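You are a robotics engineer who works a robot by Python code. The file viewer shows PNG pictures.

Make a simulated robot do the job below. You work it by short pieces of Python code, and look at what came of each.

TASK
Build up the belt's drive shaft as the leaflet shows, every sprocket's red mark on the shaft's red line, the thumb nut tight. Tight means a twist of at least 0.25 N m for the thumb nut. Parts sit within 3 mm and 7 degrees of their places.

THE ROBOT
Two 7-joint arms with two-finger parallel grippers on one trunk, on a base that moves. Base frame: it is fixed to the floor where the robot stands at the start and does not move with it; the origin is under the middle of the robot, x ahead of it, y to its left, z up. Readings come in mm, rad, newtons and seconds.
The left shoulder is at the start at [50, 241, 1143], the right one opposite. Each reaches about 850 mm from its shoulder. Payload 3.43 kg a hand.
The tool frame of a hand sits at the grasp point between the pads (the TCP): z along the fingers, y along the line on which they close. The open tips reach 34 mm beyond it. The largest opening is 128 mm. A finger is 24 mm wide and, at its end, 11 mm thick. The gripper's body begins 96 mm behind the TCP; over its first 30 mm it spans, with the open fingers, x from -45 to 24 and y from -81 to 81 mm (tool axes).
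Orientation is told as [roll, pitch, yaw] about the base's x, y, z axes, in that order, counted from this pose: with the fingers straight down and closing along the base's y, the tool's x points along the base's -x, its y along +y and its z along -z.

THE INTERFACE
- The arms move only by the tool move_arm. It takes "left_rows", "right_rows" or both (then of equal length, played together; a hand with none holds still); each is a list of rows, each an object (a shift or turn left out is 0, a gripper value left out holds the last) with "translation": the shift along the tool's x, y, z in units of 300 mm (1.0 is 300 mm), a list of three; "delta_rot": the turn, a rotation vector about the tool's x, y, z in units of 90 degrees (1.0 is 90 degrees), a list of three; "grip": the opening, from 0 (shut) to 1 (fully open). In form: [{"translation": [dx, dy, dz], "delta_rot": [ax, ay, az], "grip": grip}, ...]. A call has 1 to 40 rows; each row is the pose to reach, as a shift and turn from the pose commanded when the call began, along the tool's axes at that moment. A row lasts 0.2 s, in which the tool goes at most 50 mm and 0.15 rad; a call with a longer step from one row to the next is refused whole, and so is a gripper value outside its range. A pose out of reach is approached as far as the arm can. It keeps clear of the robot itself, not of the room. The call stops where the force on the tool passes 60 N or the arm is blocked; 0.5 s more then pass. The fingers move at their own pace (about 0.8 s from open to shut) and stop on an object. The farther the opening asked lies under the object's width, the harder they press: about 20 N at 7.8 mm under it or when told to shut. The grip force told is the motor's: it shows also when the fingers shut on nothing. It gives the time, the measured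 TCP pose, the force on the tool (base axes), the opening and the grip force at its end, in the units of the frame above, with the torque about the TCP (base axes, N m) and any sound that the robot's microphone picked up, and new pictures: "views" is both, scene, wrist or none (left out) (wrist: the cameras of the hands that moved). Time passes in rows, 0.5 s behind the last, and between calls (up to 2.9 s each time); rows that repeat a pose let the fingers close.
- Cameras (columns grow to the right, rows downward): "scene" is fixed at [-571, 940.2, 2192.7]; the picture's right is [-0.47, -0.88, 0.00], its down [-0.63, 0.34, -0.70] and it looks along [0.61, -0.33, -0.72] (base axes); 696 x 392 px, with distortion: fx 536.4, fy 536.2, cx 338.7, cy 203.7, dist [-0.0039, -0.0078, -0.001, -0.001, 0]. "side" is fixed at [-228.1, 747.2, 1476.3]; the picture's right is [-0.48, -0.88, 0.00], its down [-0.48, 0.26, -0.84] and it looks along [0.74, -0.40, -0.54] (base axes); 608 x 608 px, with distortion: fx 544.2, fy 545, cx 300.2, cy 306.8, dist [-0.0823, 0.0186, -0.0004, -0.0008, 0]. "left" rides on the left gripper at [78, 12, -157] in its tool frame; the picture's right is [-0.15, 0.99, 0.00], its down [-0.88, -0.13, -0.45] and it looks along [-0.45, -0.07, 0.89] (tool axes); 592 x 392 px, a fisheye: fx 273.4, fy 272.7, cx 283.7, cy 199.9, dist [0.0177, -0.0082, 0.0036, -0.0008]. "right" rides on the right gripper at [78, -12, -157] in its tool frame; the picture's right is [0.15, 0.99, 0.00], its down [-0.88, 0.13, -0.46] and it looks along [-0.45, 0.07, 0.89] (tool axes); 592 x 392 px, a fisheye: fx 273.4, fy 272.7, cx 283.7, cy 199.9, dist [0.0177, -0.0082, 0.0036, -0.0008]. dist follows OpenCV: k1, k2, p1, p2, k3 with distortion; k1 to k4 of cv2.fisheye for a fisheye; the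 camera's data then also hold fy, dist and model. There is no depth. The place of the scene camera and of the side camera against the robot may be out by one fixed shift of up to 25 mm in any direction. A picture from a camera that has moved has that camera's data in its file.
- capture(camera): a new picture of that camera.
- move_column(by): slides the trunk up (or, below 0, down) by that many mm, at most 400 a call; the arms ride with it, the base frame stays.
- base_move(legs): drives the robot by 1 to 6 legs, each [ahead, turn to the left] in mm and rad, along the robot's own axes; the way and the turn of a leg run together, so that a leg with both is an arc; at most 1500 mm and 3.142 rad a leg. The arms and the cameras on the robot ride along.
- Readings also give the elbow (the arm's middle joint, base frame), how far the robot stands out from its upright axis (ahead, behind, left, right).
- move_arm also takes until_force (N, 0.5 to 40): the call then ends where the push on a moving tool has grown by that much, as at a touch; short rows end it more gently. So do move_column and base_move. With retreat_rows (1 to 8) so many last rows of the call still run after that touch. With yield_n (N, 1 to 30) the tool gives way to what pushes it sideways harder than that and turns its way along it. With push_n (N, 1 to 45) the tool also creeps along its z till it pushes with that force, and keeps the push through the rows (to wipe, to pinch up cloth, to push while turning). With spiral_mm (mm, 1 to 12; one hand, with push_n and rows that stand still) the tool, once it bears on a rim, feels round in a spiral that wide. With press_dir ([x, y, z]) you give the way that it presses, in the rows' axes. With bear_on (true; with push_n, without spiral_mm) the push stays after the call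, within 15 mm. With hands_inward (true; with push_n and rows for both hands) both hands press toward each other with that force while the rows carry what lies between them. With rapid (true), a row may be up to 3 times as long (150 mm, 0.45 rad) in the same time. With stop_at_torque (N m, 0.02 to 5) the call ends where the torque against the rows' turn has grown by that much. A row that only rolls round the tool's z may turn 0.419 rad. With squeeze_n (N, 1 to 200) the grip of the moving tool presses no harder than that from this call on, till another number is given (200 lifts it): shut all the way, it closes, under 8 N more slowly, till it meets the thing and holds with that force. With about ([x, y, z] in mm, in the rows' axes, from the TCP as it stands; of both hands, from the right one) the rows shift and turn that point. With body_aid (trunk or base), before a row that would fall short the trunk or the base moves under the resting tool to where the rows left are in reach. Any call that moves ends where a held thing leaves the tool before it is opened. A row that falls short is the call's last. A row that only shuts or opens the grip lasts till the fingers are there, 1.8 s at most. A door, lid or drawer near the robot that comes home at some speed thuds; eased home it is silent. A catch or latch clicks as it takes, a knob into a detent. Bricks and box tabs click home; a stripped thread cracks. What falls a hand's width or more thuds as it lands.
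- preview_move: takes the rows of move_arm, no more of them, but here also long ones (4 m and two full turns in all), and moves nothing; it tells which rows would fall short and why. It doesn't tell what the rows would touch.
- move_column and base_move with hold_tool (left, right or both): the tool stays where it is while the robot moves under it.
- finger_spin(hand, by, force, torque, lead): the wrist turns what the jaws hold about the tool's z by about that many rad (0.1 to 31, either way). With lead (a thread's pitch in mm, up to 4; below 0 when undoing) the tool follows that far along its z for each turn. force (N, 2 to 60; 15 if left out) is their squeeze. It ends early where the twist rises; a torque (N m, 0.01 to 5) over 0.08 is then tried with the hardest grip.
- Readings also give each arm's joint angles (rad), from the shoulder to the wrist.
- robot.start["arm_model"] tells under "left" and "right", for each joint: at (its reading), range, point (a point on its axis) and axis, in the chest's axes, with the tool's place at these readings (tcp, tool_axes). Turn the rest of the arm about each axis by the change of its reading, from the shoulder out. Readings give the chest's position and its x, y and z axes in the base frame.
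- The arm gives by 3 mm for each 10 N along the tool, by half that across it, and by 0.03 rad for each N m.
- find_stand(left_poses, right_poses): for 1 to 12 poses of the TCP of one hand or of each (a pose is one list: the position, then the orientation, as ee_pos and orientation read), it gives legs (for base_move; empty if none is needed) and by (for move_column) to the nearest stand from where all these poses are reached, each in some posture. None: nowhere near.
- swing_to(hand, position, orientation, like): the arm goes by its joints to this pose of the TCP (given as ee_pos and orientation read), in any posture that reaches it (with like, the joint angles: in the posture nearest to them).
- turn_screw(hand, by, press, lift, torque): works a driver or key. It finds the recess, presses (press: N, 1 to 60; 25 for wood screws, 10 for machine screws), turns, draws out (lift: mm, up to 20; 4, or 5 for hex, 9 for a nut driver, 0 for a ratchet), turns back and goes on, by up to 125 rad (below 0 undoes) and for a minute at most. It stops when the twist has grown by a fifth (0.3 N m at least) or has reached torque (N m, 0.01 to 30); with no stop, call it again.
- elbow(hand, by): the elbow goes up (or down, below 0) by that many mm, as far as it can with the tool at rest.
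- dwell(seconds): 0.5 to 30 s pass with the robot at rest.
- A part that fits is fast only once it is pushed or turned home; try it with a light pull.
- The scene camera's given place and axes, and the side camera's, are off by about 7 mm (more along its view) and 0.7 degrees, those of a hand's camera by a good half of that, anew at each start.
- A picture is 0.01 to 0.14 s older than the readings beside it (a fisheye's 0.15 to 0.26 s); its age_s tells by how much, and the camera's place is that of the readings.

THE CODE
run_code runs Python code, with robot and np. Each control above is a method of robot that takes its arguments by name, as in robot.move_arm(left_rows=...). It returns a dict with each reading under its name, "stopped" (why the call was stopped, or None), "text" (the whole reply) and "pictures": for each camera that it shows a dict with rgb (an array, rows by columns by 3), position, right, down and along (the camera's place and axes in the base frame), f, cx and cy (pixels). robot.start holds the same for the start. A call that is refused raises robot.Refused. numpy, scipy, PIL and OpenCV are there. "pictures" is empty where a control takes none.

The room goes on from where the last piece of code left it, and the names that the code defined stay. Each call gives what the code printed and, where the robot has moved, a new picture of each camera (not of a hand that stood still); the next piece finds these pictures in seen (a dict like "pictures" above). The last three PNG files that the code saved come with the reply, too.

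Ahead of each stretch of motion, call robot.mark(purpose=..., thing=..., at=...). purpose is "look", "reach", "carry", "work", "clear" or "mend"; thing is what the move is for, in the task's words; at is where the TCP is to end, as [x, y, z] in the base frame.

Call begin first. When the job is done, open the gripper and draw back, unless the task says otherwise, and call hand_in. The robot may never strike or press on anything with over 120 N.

Request:
begin()

```text
The code runs in /workdir/runs/start0.
time: 0.0
left_ee_pos: [239.8, 285.1, 1143.1]
left_orientation: [-0.001, -0.002, 0.001]
left_force: [-0.3, 0.0, 0.5]
left_wrist_torque: [0.0, -0.04, -0.04]
left_grip_width: 128.0
left_finger_force: 0.1
left_joint angles: [0.209, 2.161, 0.524, 2.222, -0.651, 1.705, -2.32]
left_elbow: [29.5, 494.8, 1321.1]
right_ee_pos: [302.3, 38.0, 1138.8]
right_orientation: [0.0, 0.0, 0.0]
right_force: [0.6, -0.2, 0.0]
right_wrist_torque: [0.01, -0.03, 0.02]
right_grip_width: 127.9
right_finger_force: 0.1
right_joint angles: [2.073, 0.101, -1.316, 1.662, -1.03, 1.796, -1.454]
right_elbow: [323.0, -251.8, 1296.2]
trunk travel left (down, up): [-314.0, 87.0]
robot x, y, heading: [3.1, 0.1, 0.004]
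stands out: [383.0, 280.0, 567.0, 307.0]
chest position: [0.5, -0.7, 1143.1]
chest axes: [[1.0, 0.0, 0.0], [0.0, 1.0, 0.0], [0.0, 0.0, 1.0]]
at 0 s; pictures: scene, right, left, side
```

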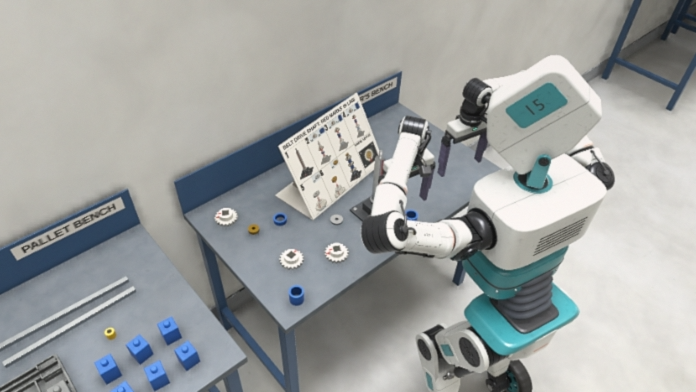

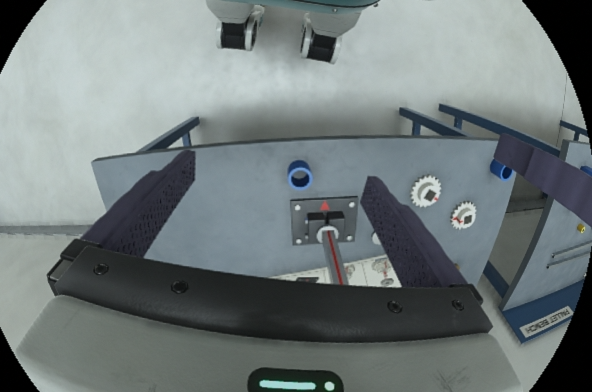

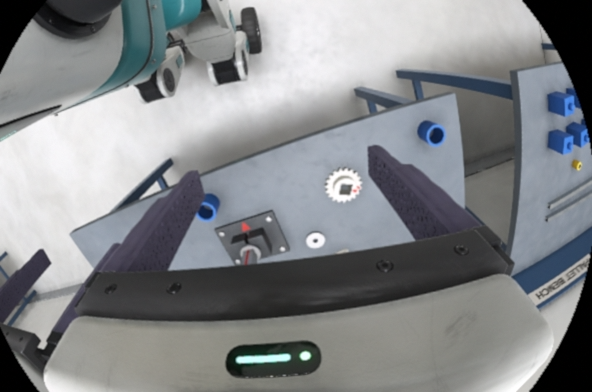

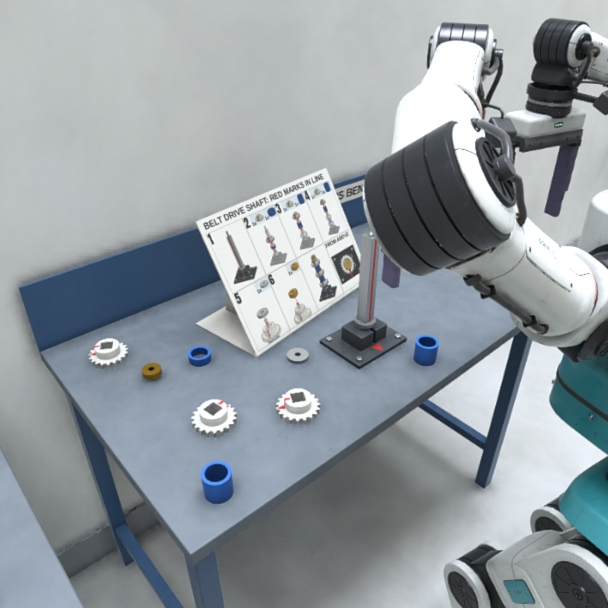

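```python
import cv2
from PIL import Image
S=robot.start
print(S.keys())
for k,p in S['pictures'].items():
    print(k,{a:(b if a!='rgb' else b.shape) for a,b in p.items()})
def crop(p,box,s,name):
    im=p['rgb'] if isinstance(p,dict) else p
    x0,y0,x1,y1=box
    Image.fromarray(im[y0:y1,x0:x1]).resize((int((x1-x0)*s),int((y1-y0)*s)),Image.LANCZOS).save(name)
crop(S['pictures']['side'],(185,155,385,365),6,'a.png')
crop(S['pictures']['scene'],(265,85,395,225),8,'b.png')
crop(S['pictures']['side'],(70,290,470,520),3.5,'c.png')
print(S['arm_model'])
```

```text
dict_keys(['stopped', 'text', 'time', 'left_ee_pos', 'left_orientation', 'left_force', 'left_wrist_torque', 'left_grip_width', 'left_finger_force', 'left_joint angles', 'left_elbow', 'right_ee_pos', 'right_orientation', 'right_force', 'right_wrist_torque', 'right_grip_width', 'right_finger_force', 'right_joint angles', 'right_elbow', 'trunk travel left (down, up)', 'robot x, y, heading', 'stands out', 'chest position', 'chest axes', 'pictures', 'arm_model'])
scene {'position': array([-571. ,  940.2, 2192.7]), 'right': array([-0.4727, -0.8812,  0.    ]), 'down': array([-0.6334,  0.3398, -0.6952]), 'along': array([ 0.6126, -0.3286, -0.7188]), 'f': 536.4, 'cx': 338.7, 'cy': 203.7, 'fy': 536.2, 'dist': array([-0.0039, -0.0078, -0.001 , -0.001 ,  0.    ]), 'model': 'radial', 'age_s': 0.094, 'rgb': (392, 696, 3)}
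right {'position': array([ 225. ,   25.9, 1291.8]), 'right': array([-0.1486,  0.9889,  0.0012]), 'down': array([0.8801, 0.1316, 0.456 ]), 'along': array([ 0.4508,  0.0689, -0.89  ]), 'f': 273.4, 'cx': 283.7, 'cy': 199.9, 'fy': 272.7, 'dist': array([ 0.0177, -0.0082,  0.0036, -0.0008]), 'model': 'fisheye', 'age_s': 0.209, 'rgb': (392, 592, 3)}
left {'position': array([ 162.5,  297.1, 1301. ]), 'right': array([ 0.145 ,  0.9895, -0.0037]), 'down': array([ 0.8803, -0.1274,  0.4568]), 'along': array([ 0.4515, -0.0695, -0.8895]), 'f': 273.4, 'cx': 283.7, 'cy': 199.9, 'fy': 272.7, 'dist': array([ 0.0177, -0.0082,  0.0036, -0.0008]), 'model': 'fisheye', 'age_s': 0.161, 'rgb': (392, 592, 3)}
side {'position': array([-228.1,  747.2, 1476.3]), 'right': array([-0.4817, -0.8764,  0.    ]), 'down': array([-0.477 ,  0.2622, -0.8389]), 'along': array([ 0.7352, -0.404 , -0.5443]), 'f': 544.2, 'cx': 300.2, 'cy': 306.8, 'fy': 545.0, 'dist': array([-0.0823,  0.0186, -0.0004, -0.0008,  0.    ]), 'model': 'radial', 'age_s': 0.078, 'rgb': (608, 608, 3)}
{'left': {'at': [0.20857, 2.16107, 0.52308, 2.22111, -0.65101, 1.70571, -2.32007], 'range': [[-1.15192, 2.96706], [-0.40143, 2.56563], [-2.56563, 2.56563], [0.03491, 2.51327], [-2.86234, 2.86234], [-2.00713, 2.00713], [-3.00197, 3.00197]], 'point': [[50.0, 176.8, 0.0], [50.0, 241.2, 0.0], [39.3, 318.4, 50.6], [29.5, 493.1, 180.5], [101.8, 433.5, 209.3], [239.7, 285.7, 237.1], [239.7, 285.6, 182.1]], 'axis': [[0.0, -1.0, 0.0], [0.9783, 0.0, 0.2071], [0.1153, -0.8308, -0.5445], [0.6377, 0.4821, -0.6007], [-0.6759, 0.7242, -0.1363], [0.7311, 0.6823, -0.0005], [-0.0009, 0.0017, 1.0]], 'slides': [False, False, False, False, False, False, False], 'tcp': [239.9, 285.3, 1.1], 'tool_axes': [[-1.0, -0.0016, -0.0009], [-0.0016, 1.0, -0.0017], [0.0009, -0.0017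, -1.0]]}, 'right': {'at': [2.07415, 0.10071, -1.31615, 1.66086, -1.02992, 1.79577, -1.45351], 'range': [[-1.15192, 2.96706], [-0.40143, 2.56563], [-2.56563, 2.56563], [0.03491, 2.51327], [-2.86234, 2.86234], [-2.00713, 2.00713], [-3.00197, 3.00197]], 'point': [[50.0, -176.7, 0.0], [50.0, -241.1, 0.0], [131.1, -250.5, 44.6], [319.5, -253.1, 154.1], [325.8, -160.4, 185.6], [302.4, 37.1, 231.1], [302.4, 37.1, 176.1]], 'axis': [[0.0, -1.0, 0.0], [0.4823, 0.0, -0.876], [0.8716, -0.1005, 0.4798], [-0.4889, -0.2506, 0.8356], [-0.1145, 0.968, 0.2233], [-0.9931, -0.1174, -0.0001], [0.0001, 0.0002, -1.0]], 'slides': [False, False, False, False, False, False, False], 'tcp': [302.4, 37.1, -4.9], 'tool_axes': [[-1.0, -0.0004, -0.0001], [-0.0004, 1.0, 0.0002], [0.0001, 0.0002, -1.0]]}}
at 0 s; pictures: a.png, b.png, c.png
```

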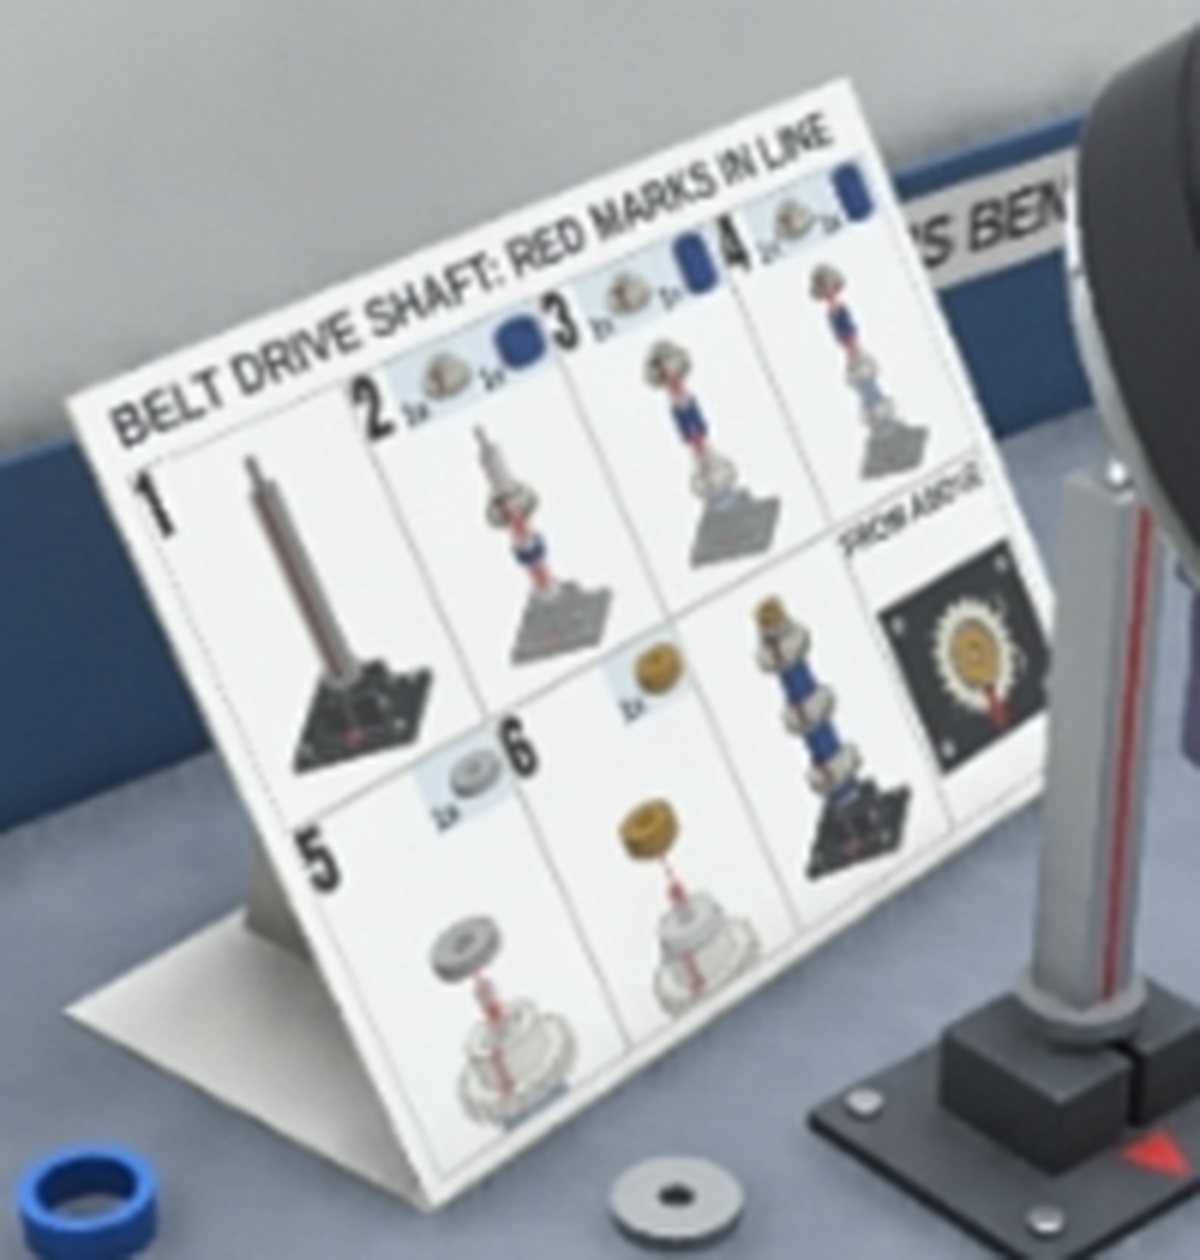

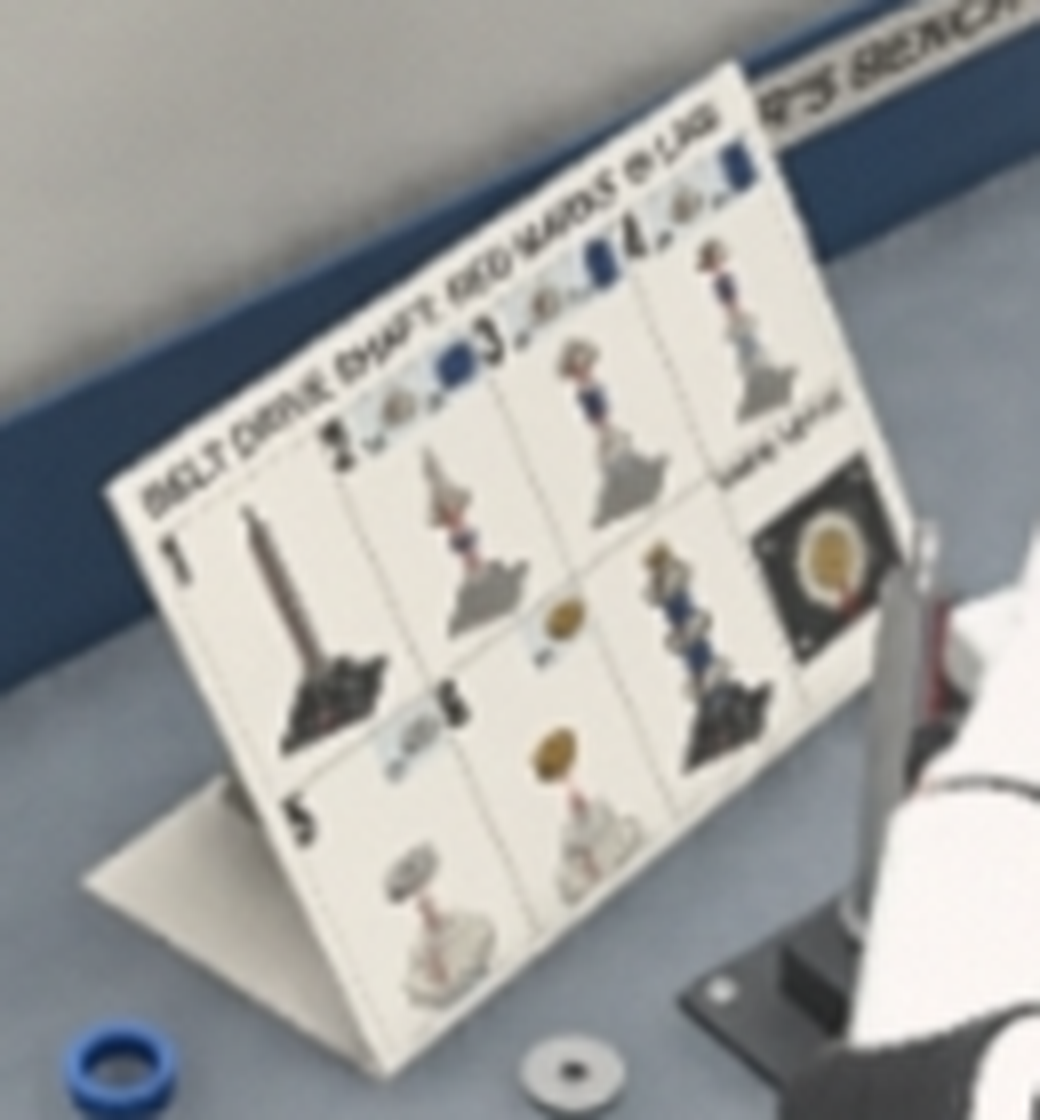

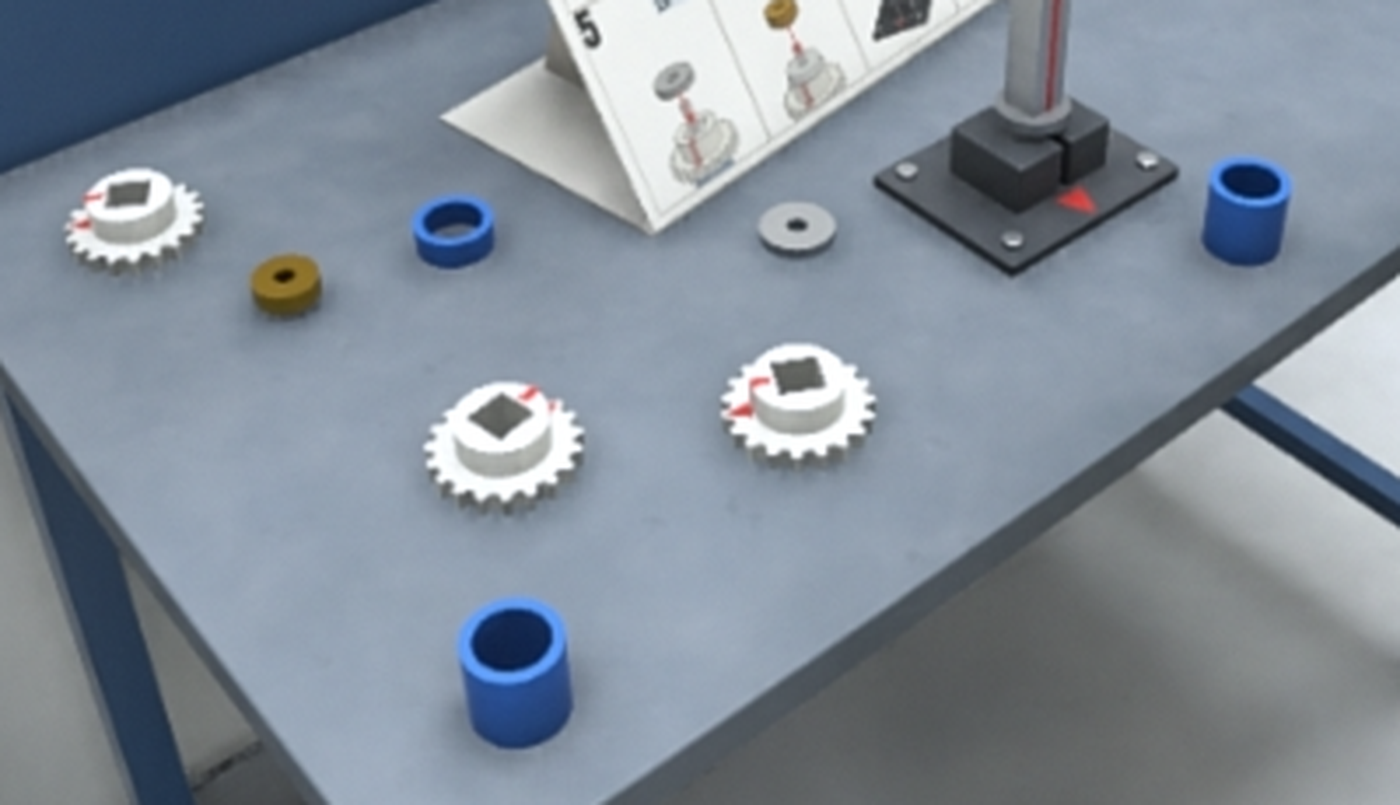

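```python
from scipy.spatial.transform import Rotation as Rot
from scipy.optimize import least_squares
def cap(cam,n=1):
    ims=[]
    for i in range(n):
        r=robot.capture(camera=cam)
        p=r['pictures'][cam]; ims.append(p['rgb'].astype(float))
    p=dict(p); p['rgb']=np.clip(np.mean(ims,0)+.5,0,255).astype(np.uint8); p['r']=r
    return p
def Kof(p): return np.array([[p['f'],0,p['cx']],[0,p['fy'],p['cy']],[0,0,1.]])
def Rof(p):
    M=np.array([p['right'],p['down'],p['along']],float); u,s,v=np.linalg.svd(M); return u@v
def proj(p,X):
    X=np.atleast_2d(np.array(X,float)); c=(X-p['position'])@Rof(p).T
    d=np.array(p['dist'],float)
    if p['model']=='fisheye':
        r=np.hypot(c[:,0],c[:,1]); th=np.arctan2(r,c[:,2]); td=th*(1+d[0]*th**2+d[1]*th**4+d[2]*th**6+d[3]*th**8)
        s=td/np.maximum(r,1e-9); return np.c_[p['f']*c[:,0]*s+p['cx'],p['fy']*c[:,1]*s+p['cy']]
    return cv2.projectPoints(c,np.zeros(3),np.zeros(3),Kof(p),d)[0][:,0]
def ray(p,uv):
    uv=np.atleast_2d(np.array(uv,float)); d=np.array(p['dist'],float)
    if p['model']=='fisheye':
        x=(uv[:,0]-p['cx'])/p['f']; y=(uv[:,1]-p['cy'])/p['fy']; td=np.hypot(x,y); th=td.copy()
        for i in range(20): th=td/(1+d[0]*th**2+d[1]*th**4+d[2]*th**6+d[3]*th**8)
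        s=np.sin(th)/np.maximum(td,1e-9); c=np.c_[x*s,y*s,np.cos(th)]
    else:
        n=cv2.undistortPoints(uv[:,None],Kof(p),d)[:,0]; c=np.c_[n,np.ones(len(n))]; c/=np.linalg.norm(c,axis=1)[:,None]
    return c@Rof(p)
def onz(p,uv,z):
    d=ray(p,uv); t=(z-p['position'][2])/d[:,2]; return p['position']+d*t[:,None]
def tri(obs):
    A=np.zeros((3,3));b=np.zeros(3)
    for p,uv in obs:
        d=ray(p,uv)[0]; M=np.eye(3)-np.outer(d,d); A+=M; b+=M@p['position']
    X=np.linalg.solve(A,b); return X,[np.round(proj(p,X)[0]-uv,1) for p,uv in obs]
def gcrop(p,box,s,name,step=10,pts=None,lines=None):
    im=p['rgb'] if isinstance(p,dict) else p
    x0,y0,x1,y1=[int(v) for v in box]
    x0=max(x0,0);y0=max(y0,0);x1=min(x1,im.shape[1]);y1=min(y1,im.shape[0])
    o=cv2.resize(im[y0:y1,x0:x1],None,fx=s,fy=s,interpolation=cv2.INTER_CUBIC).copy()
    T=lambda u,v:(int(round((u-x0+.5)*s-.5)),int(round((v-y0+.5)*s-.5)))
    if step:
        for u in range(-(-x0//step)*step,x1,step):
            a=T(u,y0); cv2.line(o,(a[0],0),(a[0],8),(255,255,0),1); cv2.putText(o,str(u),(a[0]-12,20),0,.38,(255,255,0),1)
            for v in range(-(-y0//step)*step,y1,step): cv2.circle(o,T(u,v),1,(255,255,0),-1)
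        for v in range(-(-y0//step)*step,y1,step):
            a=T(x0,v); cv2.putText(o,str(v),(0,a[1]+4),0,.38,(255,255,0),1)
    if pts is not None:
        for u,v in pts: cv2.circle(o,T(u,v),1,(255,0,255),-1)
    if lines is not None:
        for L in lines: cv2.polylines(o,[np.array([T(u,v) for u,v in L],np.int32)],False,(0,255,0),1,cv2.LINE_AA)
    if name: Image.fromarray(o).save(name)
    return o
P0={c:cap(c,6) for c in ['side','scene','left','right']}
print(P0['side']['r']['text'])
gcrop(P0['right'],(270,140,400,300),8,'a.png')
gcrop(P0['right'],(390,140,530,300),8,'b.png')
gcrop(P0['left'],(180,100,470,280),5,'c.png')
```

```text
taken
at 0 s; pictures: a.png, b.png, c.png
```

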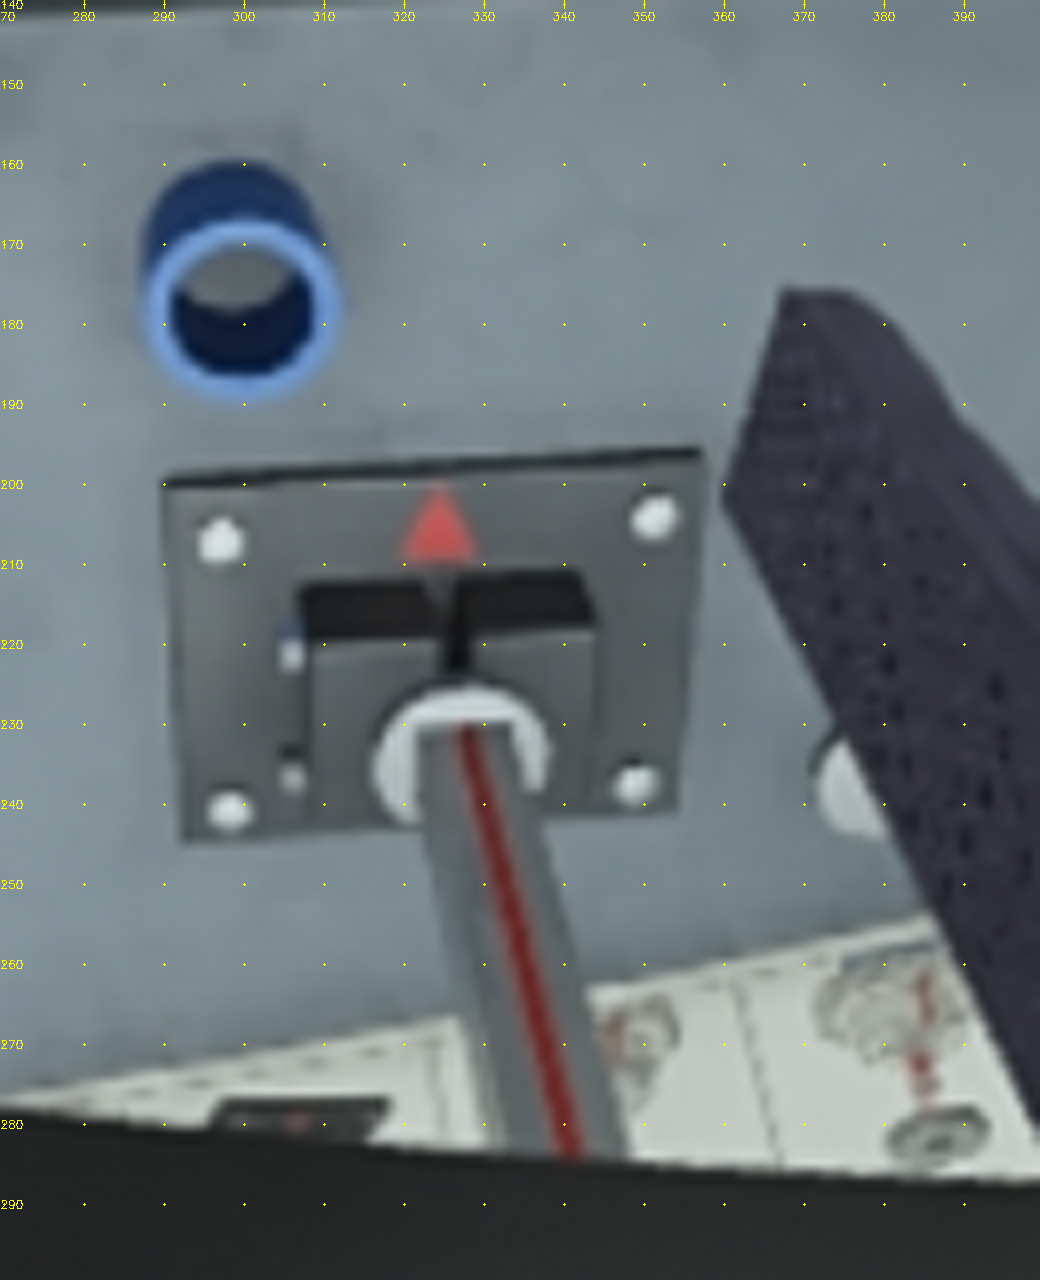

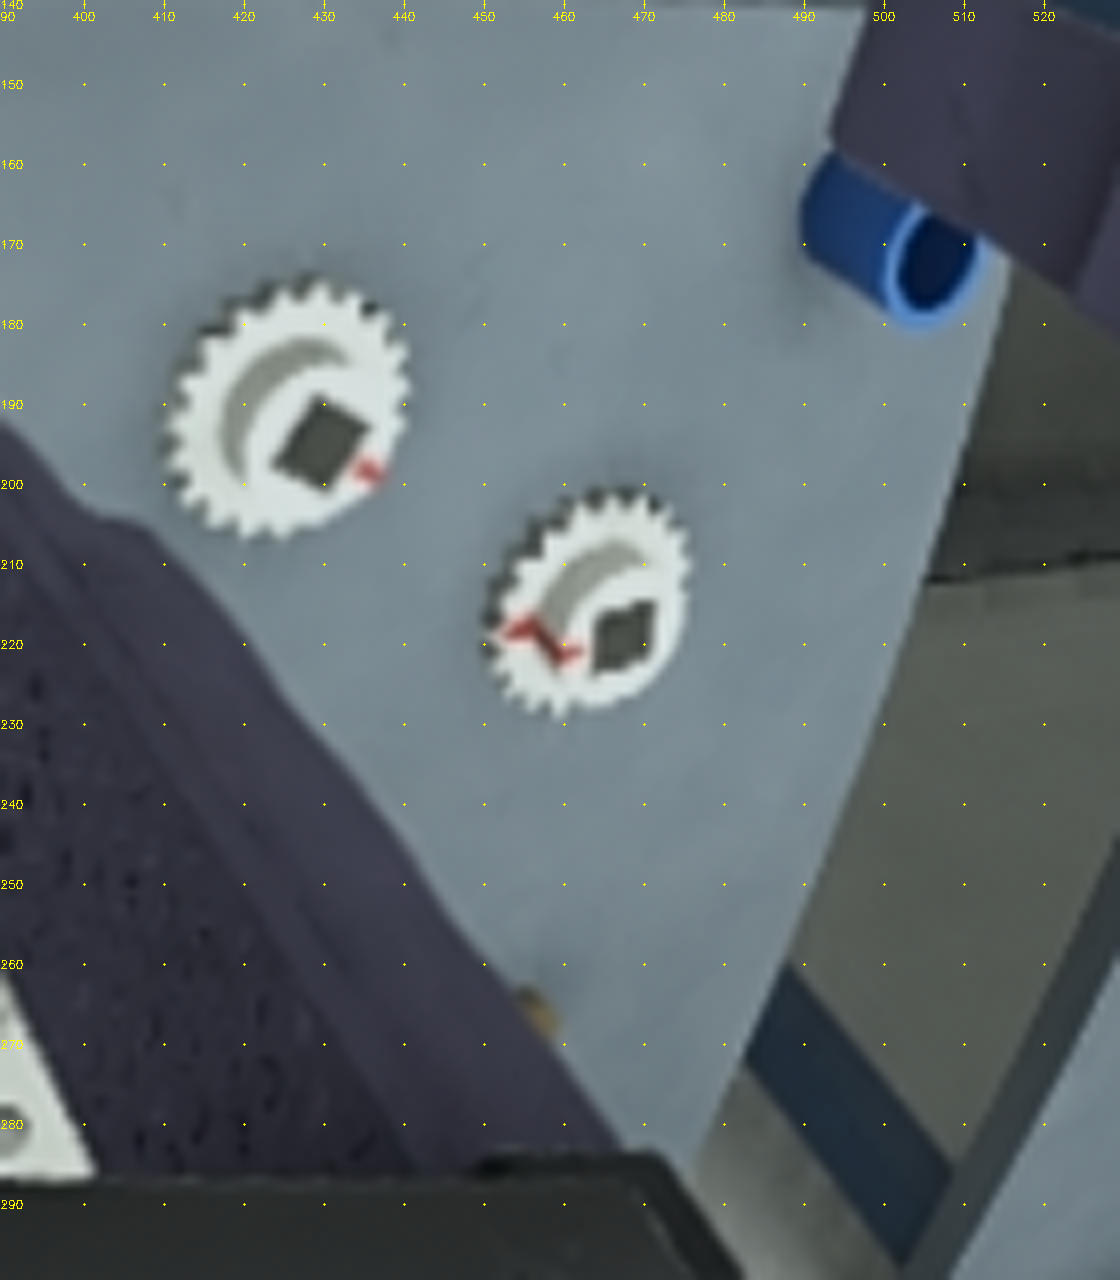

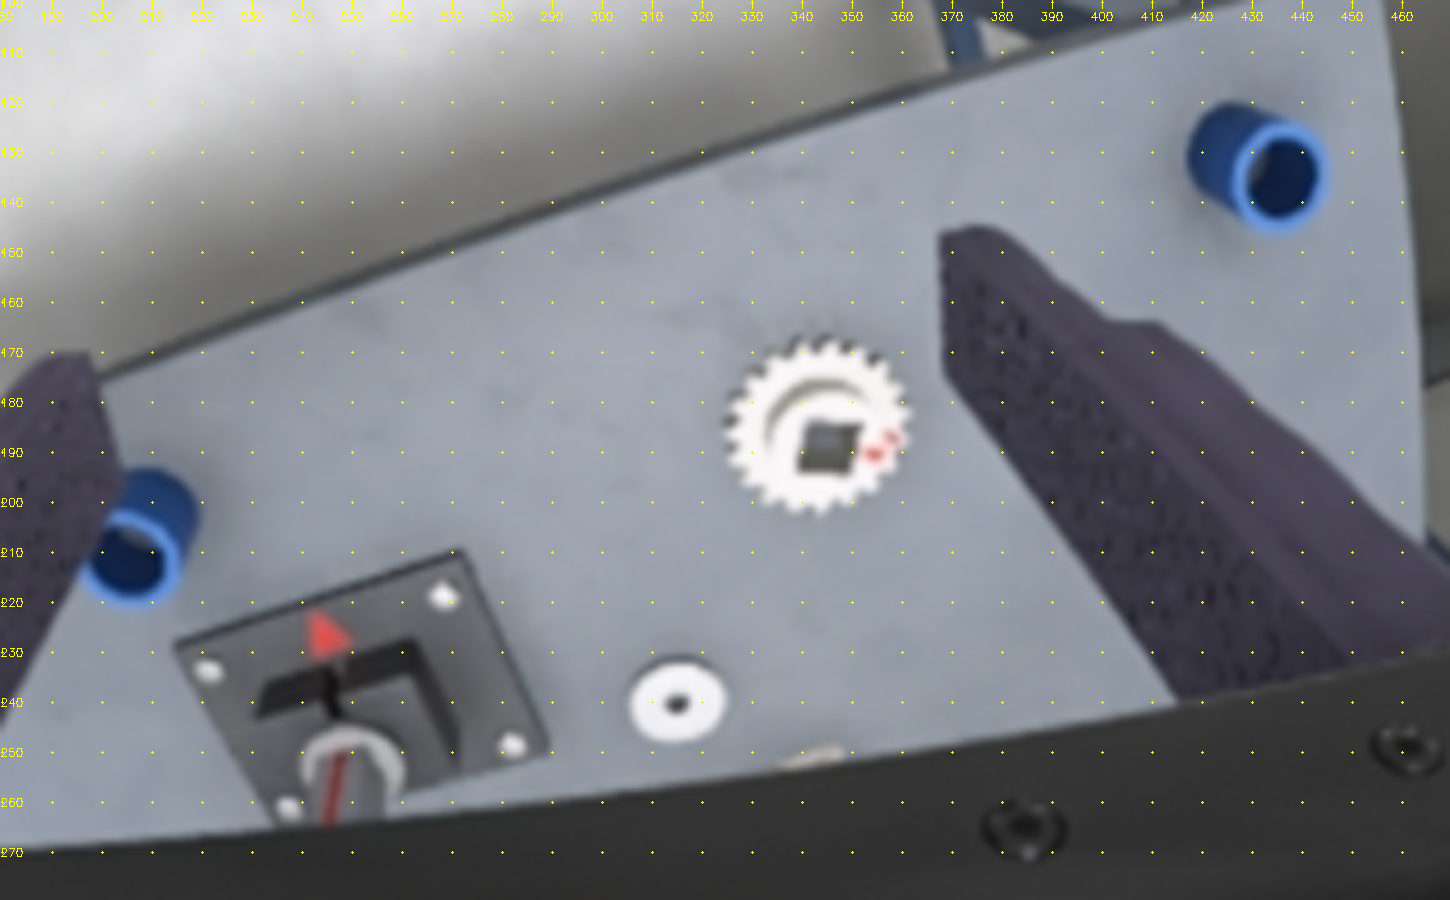

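```python
gcrop(P0['side'],(270,215,450,430),6,'a.png')
gcrop(P0['side'],(80,325,260,510),7,'b.png')
gcrop(P0['scene'],(205,140,430,315),6,'c.png')
```

```text
at 0 s; pictures: a.png, b.png, c.png
```

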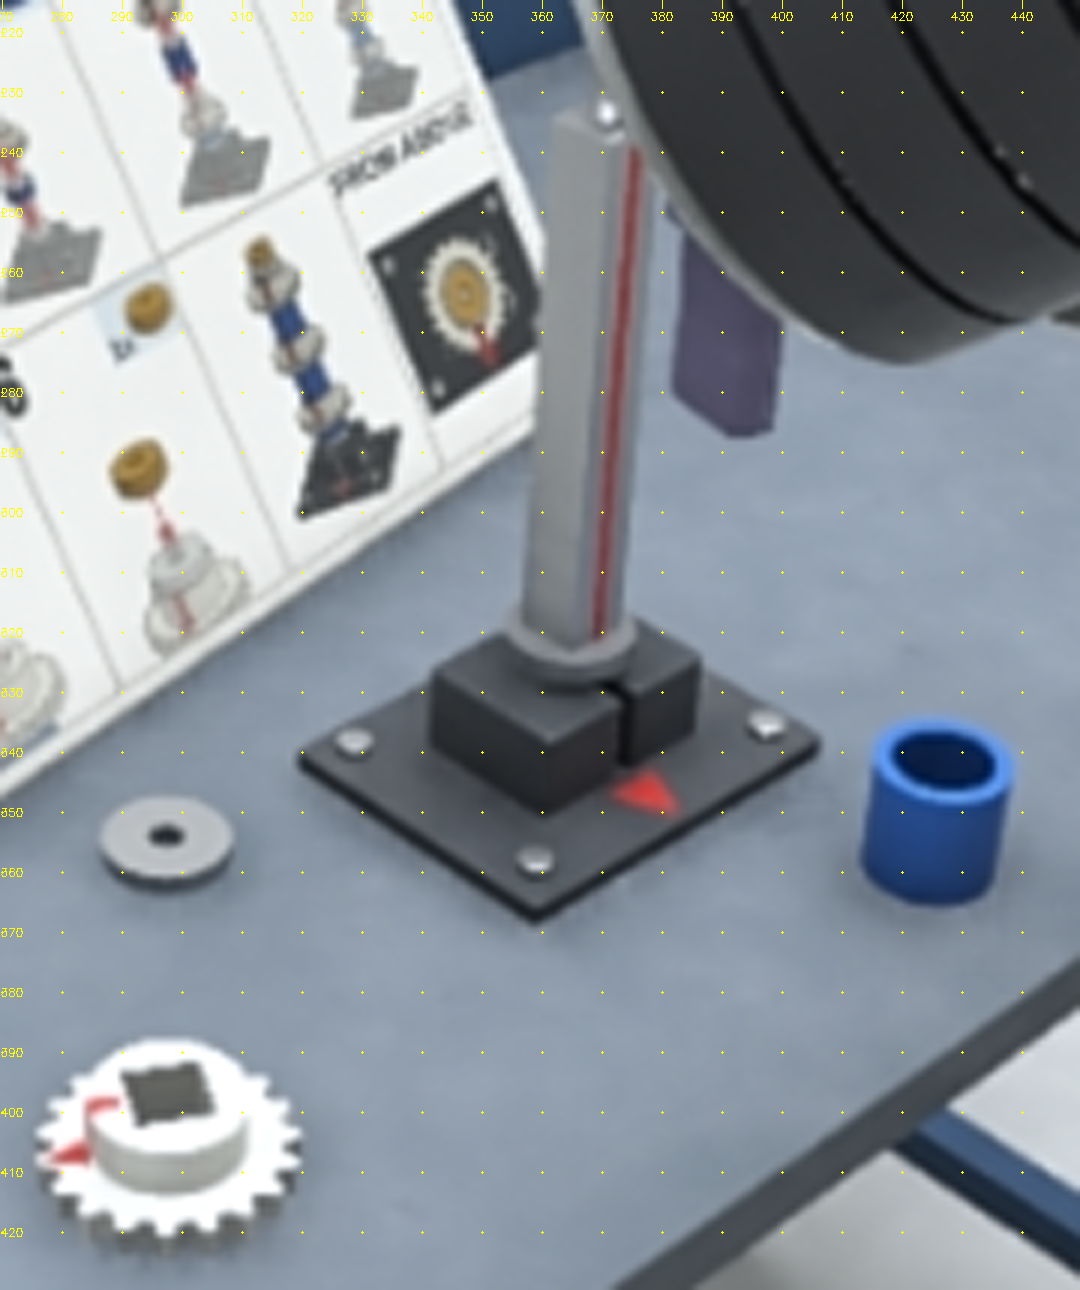

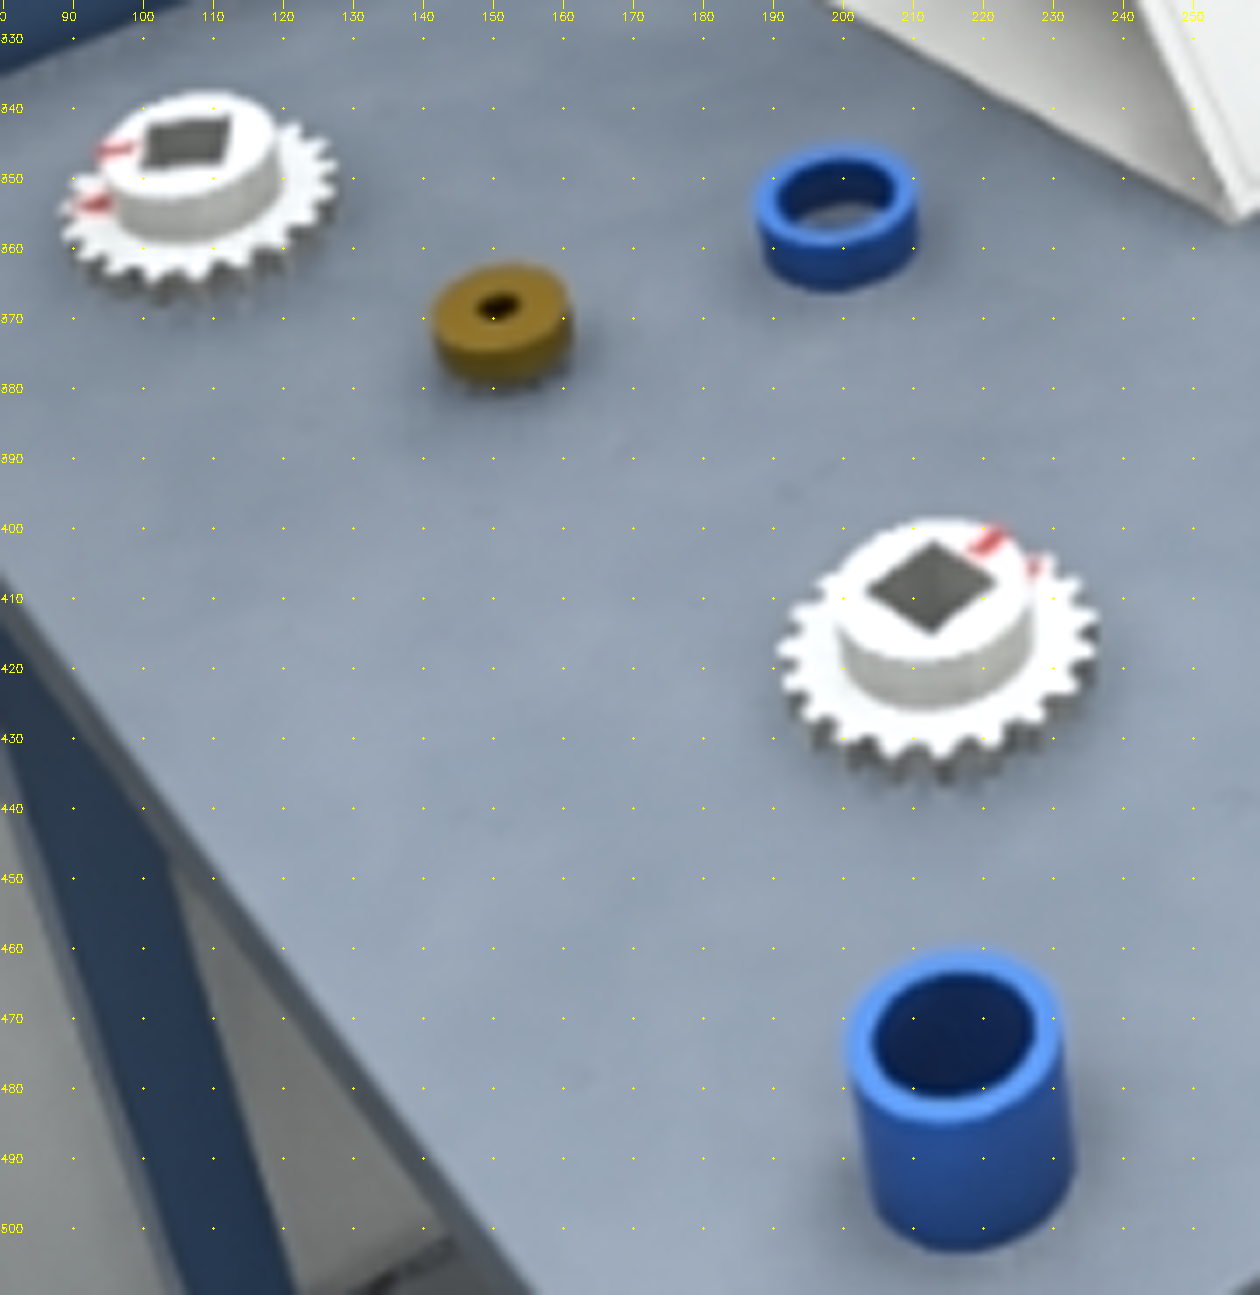

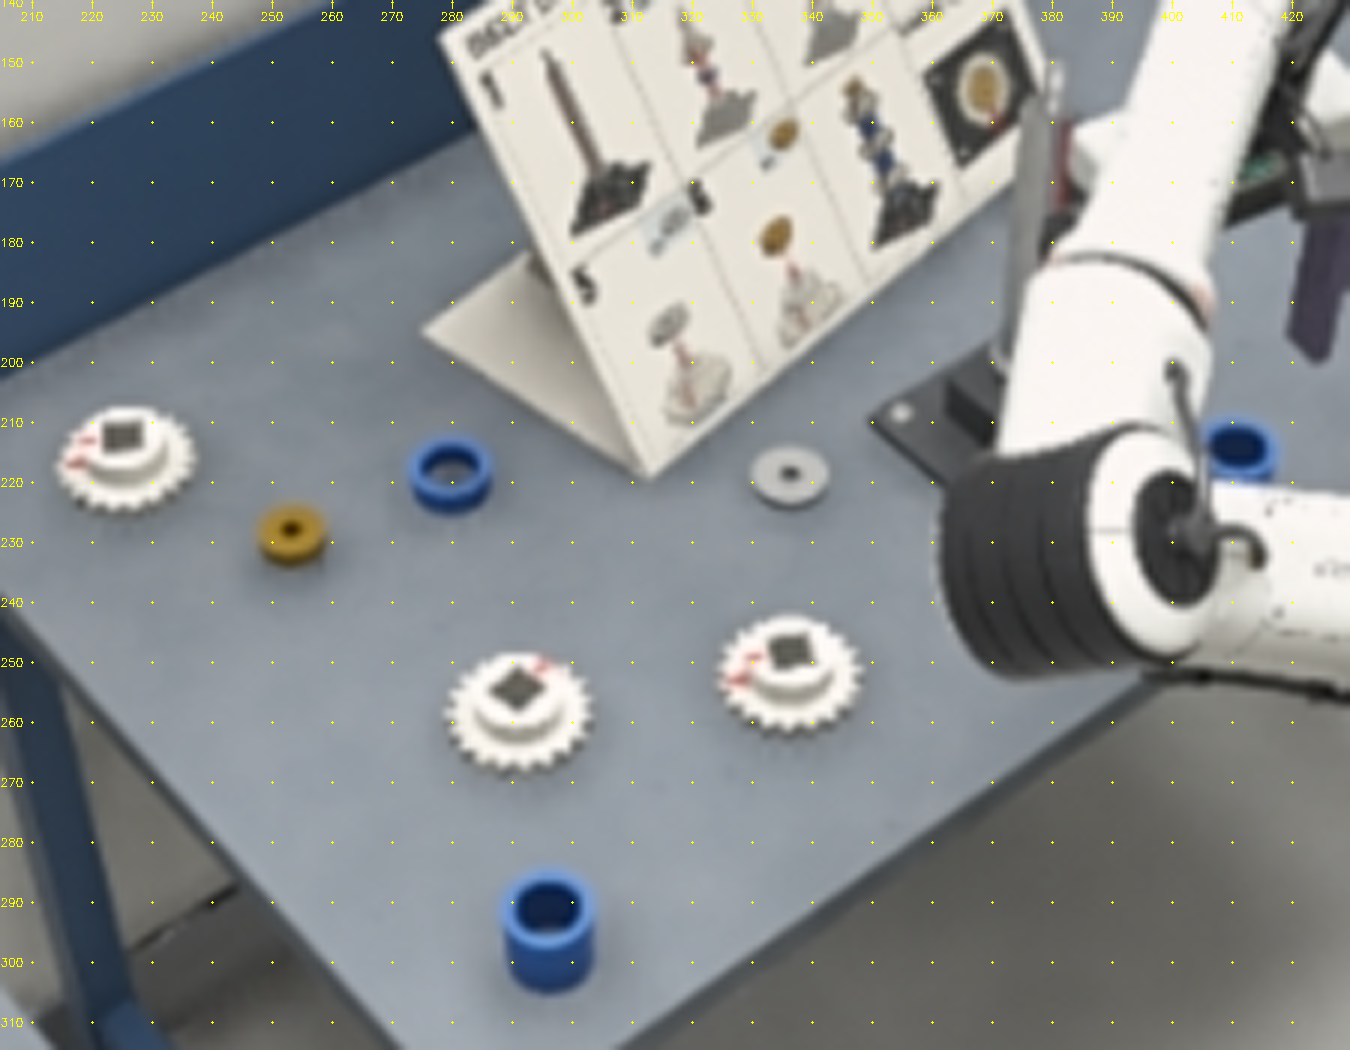

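```python
for c in P0: print(c,P0[c]['position'],P0[c]['right'],P0[c]['along'])
print(P0['left']['r'].keys())
R0=np.diag([-1.,1,-1])
def Rtool(o): return Rot.from_euler('xyz',o).as_matrix()@R0
for h in ['left','right']:
    R=Rtool(S[h+'_orientation']); p=P0[h]
    print(h,R.T@(p['position']-S[h+'_ee_pos']),np.round(Rof(p)@R,4))
OBS0={
'b1':dict(side=(358.8,357.8),right=(351.3,204),left=(268.2,218.7)),
'b2':dict(side=(397.3,335.2),right=(297.1,207.1),left=(221.2,233.6)),
'b3':dict(side=(328.6,338.2),right=(348.8,237.5),left=(282,248.6),scene=(354.8,208.3)),
'b4':dict(right=(298.2,240.8),left=(237,261)),
'wash':dict(side=(297.4,353.8),left=(315,240.4),scene=(336.3,218.5)),
'spA':dict(side=(426.8,341.6),right=(299.9,178.2),left=(205.3,211.4),scene=(411,214.2)),
'spB':dict(side=(215.8,472.4),right=(505.8,172.3),left=(435.6,134.9),scene=(296.1,291)),
'k1':dict(side=(297.6,396.8),right=(429.7,194.9),left=(345.5,189),scene=(336.3,248.2)),
'k2':dict(side=(212.7,408.4),right=(467.4,219.1),scene=(290.9,254.5)),
'k3':dict(side=(106.2,344.9),scene=(225,212.3)),
'nut':dict(side=(150.8,368.3),scene=(253.1,227.8)),
'spS':dict(side=(199,352.3),scene=(279.7,217.3)),
'arrow':dict(side=(383,350.7),right=(324.4,199.6),left=(242.4,221)),
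'pc1':dict(side=(358.7,366),right=(357.4,196.8),left=(272,210)),
'pc2':dict(side=(406.5,337.7),right=(289.8,200.6),left=(214.5,229)),
'pc3':dict(side=(319.3,340.7),right=(354.2,241.2),left=(289,250.3),scene=(349.3,208.8)),
'lf1':dict(side=(256,356.3),scene=(313,219.7)),
}
for k,o in OBS0.items():
    X,e=tri([(P0[c],uv) for c,uv in o.items()]); print(k,X.round(1),e)
    if 'left' in o and 'right' in o: print('    hands',tri([(P0[c],o[c]) for c in ['left','right']]))
ims=[]
for h in ['left','right']:
    R=Rtool(S[h+'_orientation']); p=P0[h]; t=np.array(S[h+'_ee_pos'])
    L=[proj(p,t+np.array([[-12,s*64,-40],[-12,s*64,34],[12,s*64,34],[12,s*75,34],[12,s*64,34],[12,s*64,-40]])@R.T) for s in(-1,1)]
    gcrop(p,(90,120,480,290),4,h+'.png',lines=L)
```

```text
side [-228.1  747.2 1476.3] [-0.4817 -0.8764  0.    ] [ 0.7352 -0.404  -0.5443]
scene [-571.   940.2 2192.7] [-0.4727 -0.8812  0.    ] [ 0.6126 -0.3286 -0.7188]
left [ 162.5  297.1 1301. ] [ 0.145   0.9895 -0.0037] [ 0.4515 -0.0695 -0.8895]
right [ 225.    25.9 1291.8] [-0.1486  0.9889  0.0012] [ 0.4508  0.0689 -0.89  ]
dict_keys(['stopped', 'text', 'taken', 'pictures'])
left [  76.97200699   11.91923371 -158.06625828] [[-0.146   0.9893  0.003 ]
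 [-0.8812 -0.1287 -0.4549]
 [-0.4497 -0.0691  0.8905]]
right [  77.3  -12.1 -153. ] [[ 0.1486  0.9889 -0.0013]
 [-0.8802  0.1317 -0.456 ]
 [-0.4508  0.0689  0.89  ]]
b1 [476.7 215.5 777.4] [array([3.1, 3.1]), array([0.9, 1.3]), array([0.7, 2.4])]
    hands (array([475.1386483 , 214.19133257, 771.59081753]), [array([0.2, 0.5]), array([-0. , -0.6])])
b2 [500.4  98.8 779.4] [array([3. , 2.6]), array([0.9, 1.4]), array([0.9, 2.1])]
    hands (array([498.35901773,  96.73335706, 775.31684025]), [array([0.1, 0.5]), array([-0. , -0.5])])
b3 [577.  237.8 768.9] [array([-1.4,  3.5]), array([0.2, 3.7]), array([3.1, 3.8]), array([4.8, 2. ])]
    hands (array([563.15316068, 232.51685273, 772.10640691]), [array([0.1, 0.4]), array([-0. , -0.4])])
b4 [585.5 114.6 775.6] [array([-0. , -0.6]), array([0.1, 0.5])]
    hands (array([585.49992679, 114.61453207, 775.56505387]), [array([0.1, 0.5]), array([-0. , -0.6])])
wash [574.1 319.1 761.1] [array([-2.5,  2.7]), array([2.6, 5.2]), array([4.1, 1.5])]
spA [426.5  93.8 809.1] [array([-0.9,  2.4]), array([2.8, 4.2]), array([3.2, 4.1]), array([5.8, 1.6])]
    hands (array([419.60401013,  87.33561877, 803.7896271 ]), [array([0.2, 0.5]), array([-0. , -0.6])])
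spB [324.8 593.4 802.6] [array([-0.4,  3.1]), array([0.8, 2.9]), array([2.7, 5.6]), array([4.6, 3.4])]
    hands (array([316.55976021, 590.15601572, 797.44334809]), [array([0.4, 1.3]), array([-0. , -1.1])])
k1 [427.5 394.8 788.8] [array([-1.2,  3.4]), array([0.8, 3.9]), array([2.9, 4.7]), array([5. , 2.6])]
    hands (array([418.15404109, 389.78981202, 786.31880127]), [array([0.2, 0.6]), array([-0. , -0.5])])
k2 [478.7 544.1 789. ] [array([-2.7,  1.8]), array([0.5, 4.9]), array([3.5, 2.2])]
k3 [813.4 667.7 756.1] [array([-1.6,  1.1]), array([ 0.9, -0.7])]
nut [710.1 599.8 737.5] [array([-2.1,  1.3]), array([ 1.2, -0.8])]
spS [701.3 495.4 748.2] [array([-3. ,  1.2]), array([ 1.8, -0.7])]
arrow [476.2 154.9 774.1] [array([2.9, 2.7]), array([1. , 1.2]), array([0.6, 2.2])]
    hands (array([475.2863097 , 153.25206628, 767.7248563 ]), [array([0.2, 0.5]), array([-0. , -0.6])])
pc1 [459.4 226.7 772.1] [array([3.2, 3.3]), array([1.1, 1.2]), array([0.7, 2.8])]
    hands (array([458.34311646, 225.63180186, 764.7384113 ]), [array([0.2, 0.8]), array([-0. , -0.8])])
pc2 [489.9  82.1 773.3] [array([2.7, 2.7]), array([1.2, 1.2]), array([0.3, 2.3])]
    hands (array([490.19255412,  79.71691641, 764.83864164]), [array([0.2, 0.5]), array([-0. , -0.6])])
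pc3 [588.5 254.9 763.3] [array([-1.6,  2.6]), array([-0.4,  3.1]), array([3.5, 3.5]), array([4.7, 2.1])]
    hands (array([571.42561985, 248.64920345, 772.11894797]), [array([0.2, 0.6]), array([-0. , -0.6])])
lf1 [628.4 393.9 750.9] [array([-3.7,  0.6]), array([ 2.2, -0.3])]
at 0 s; pictures: left.png, right.png
```

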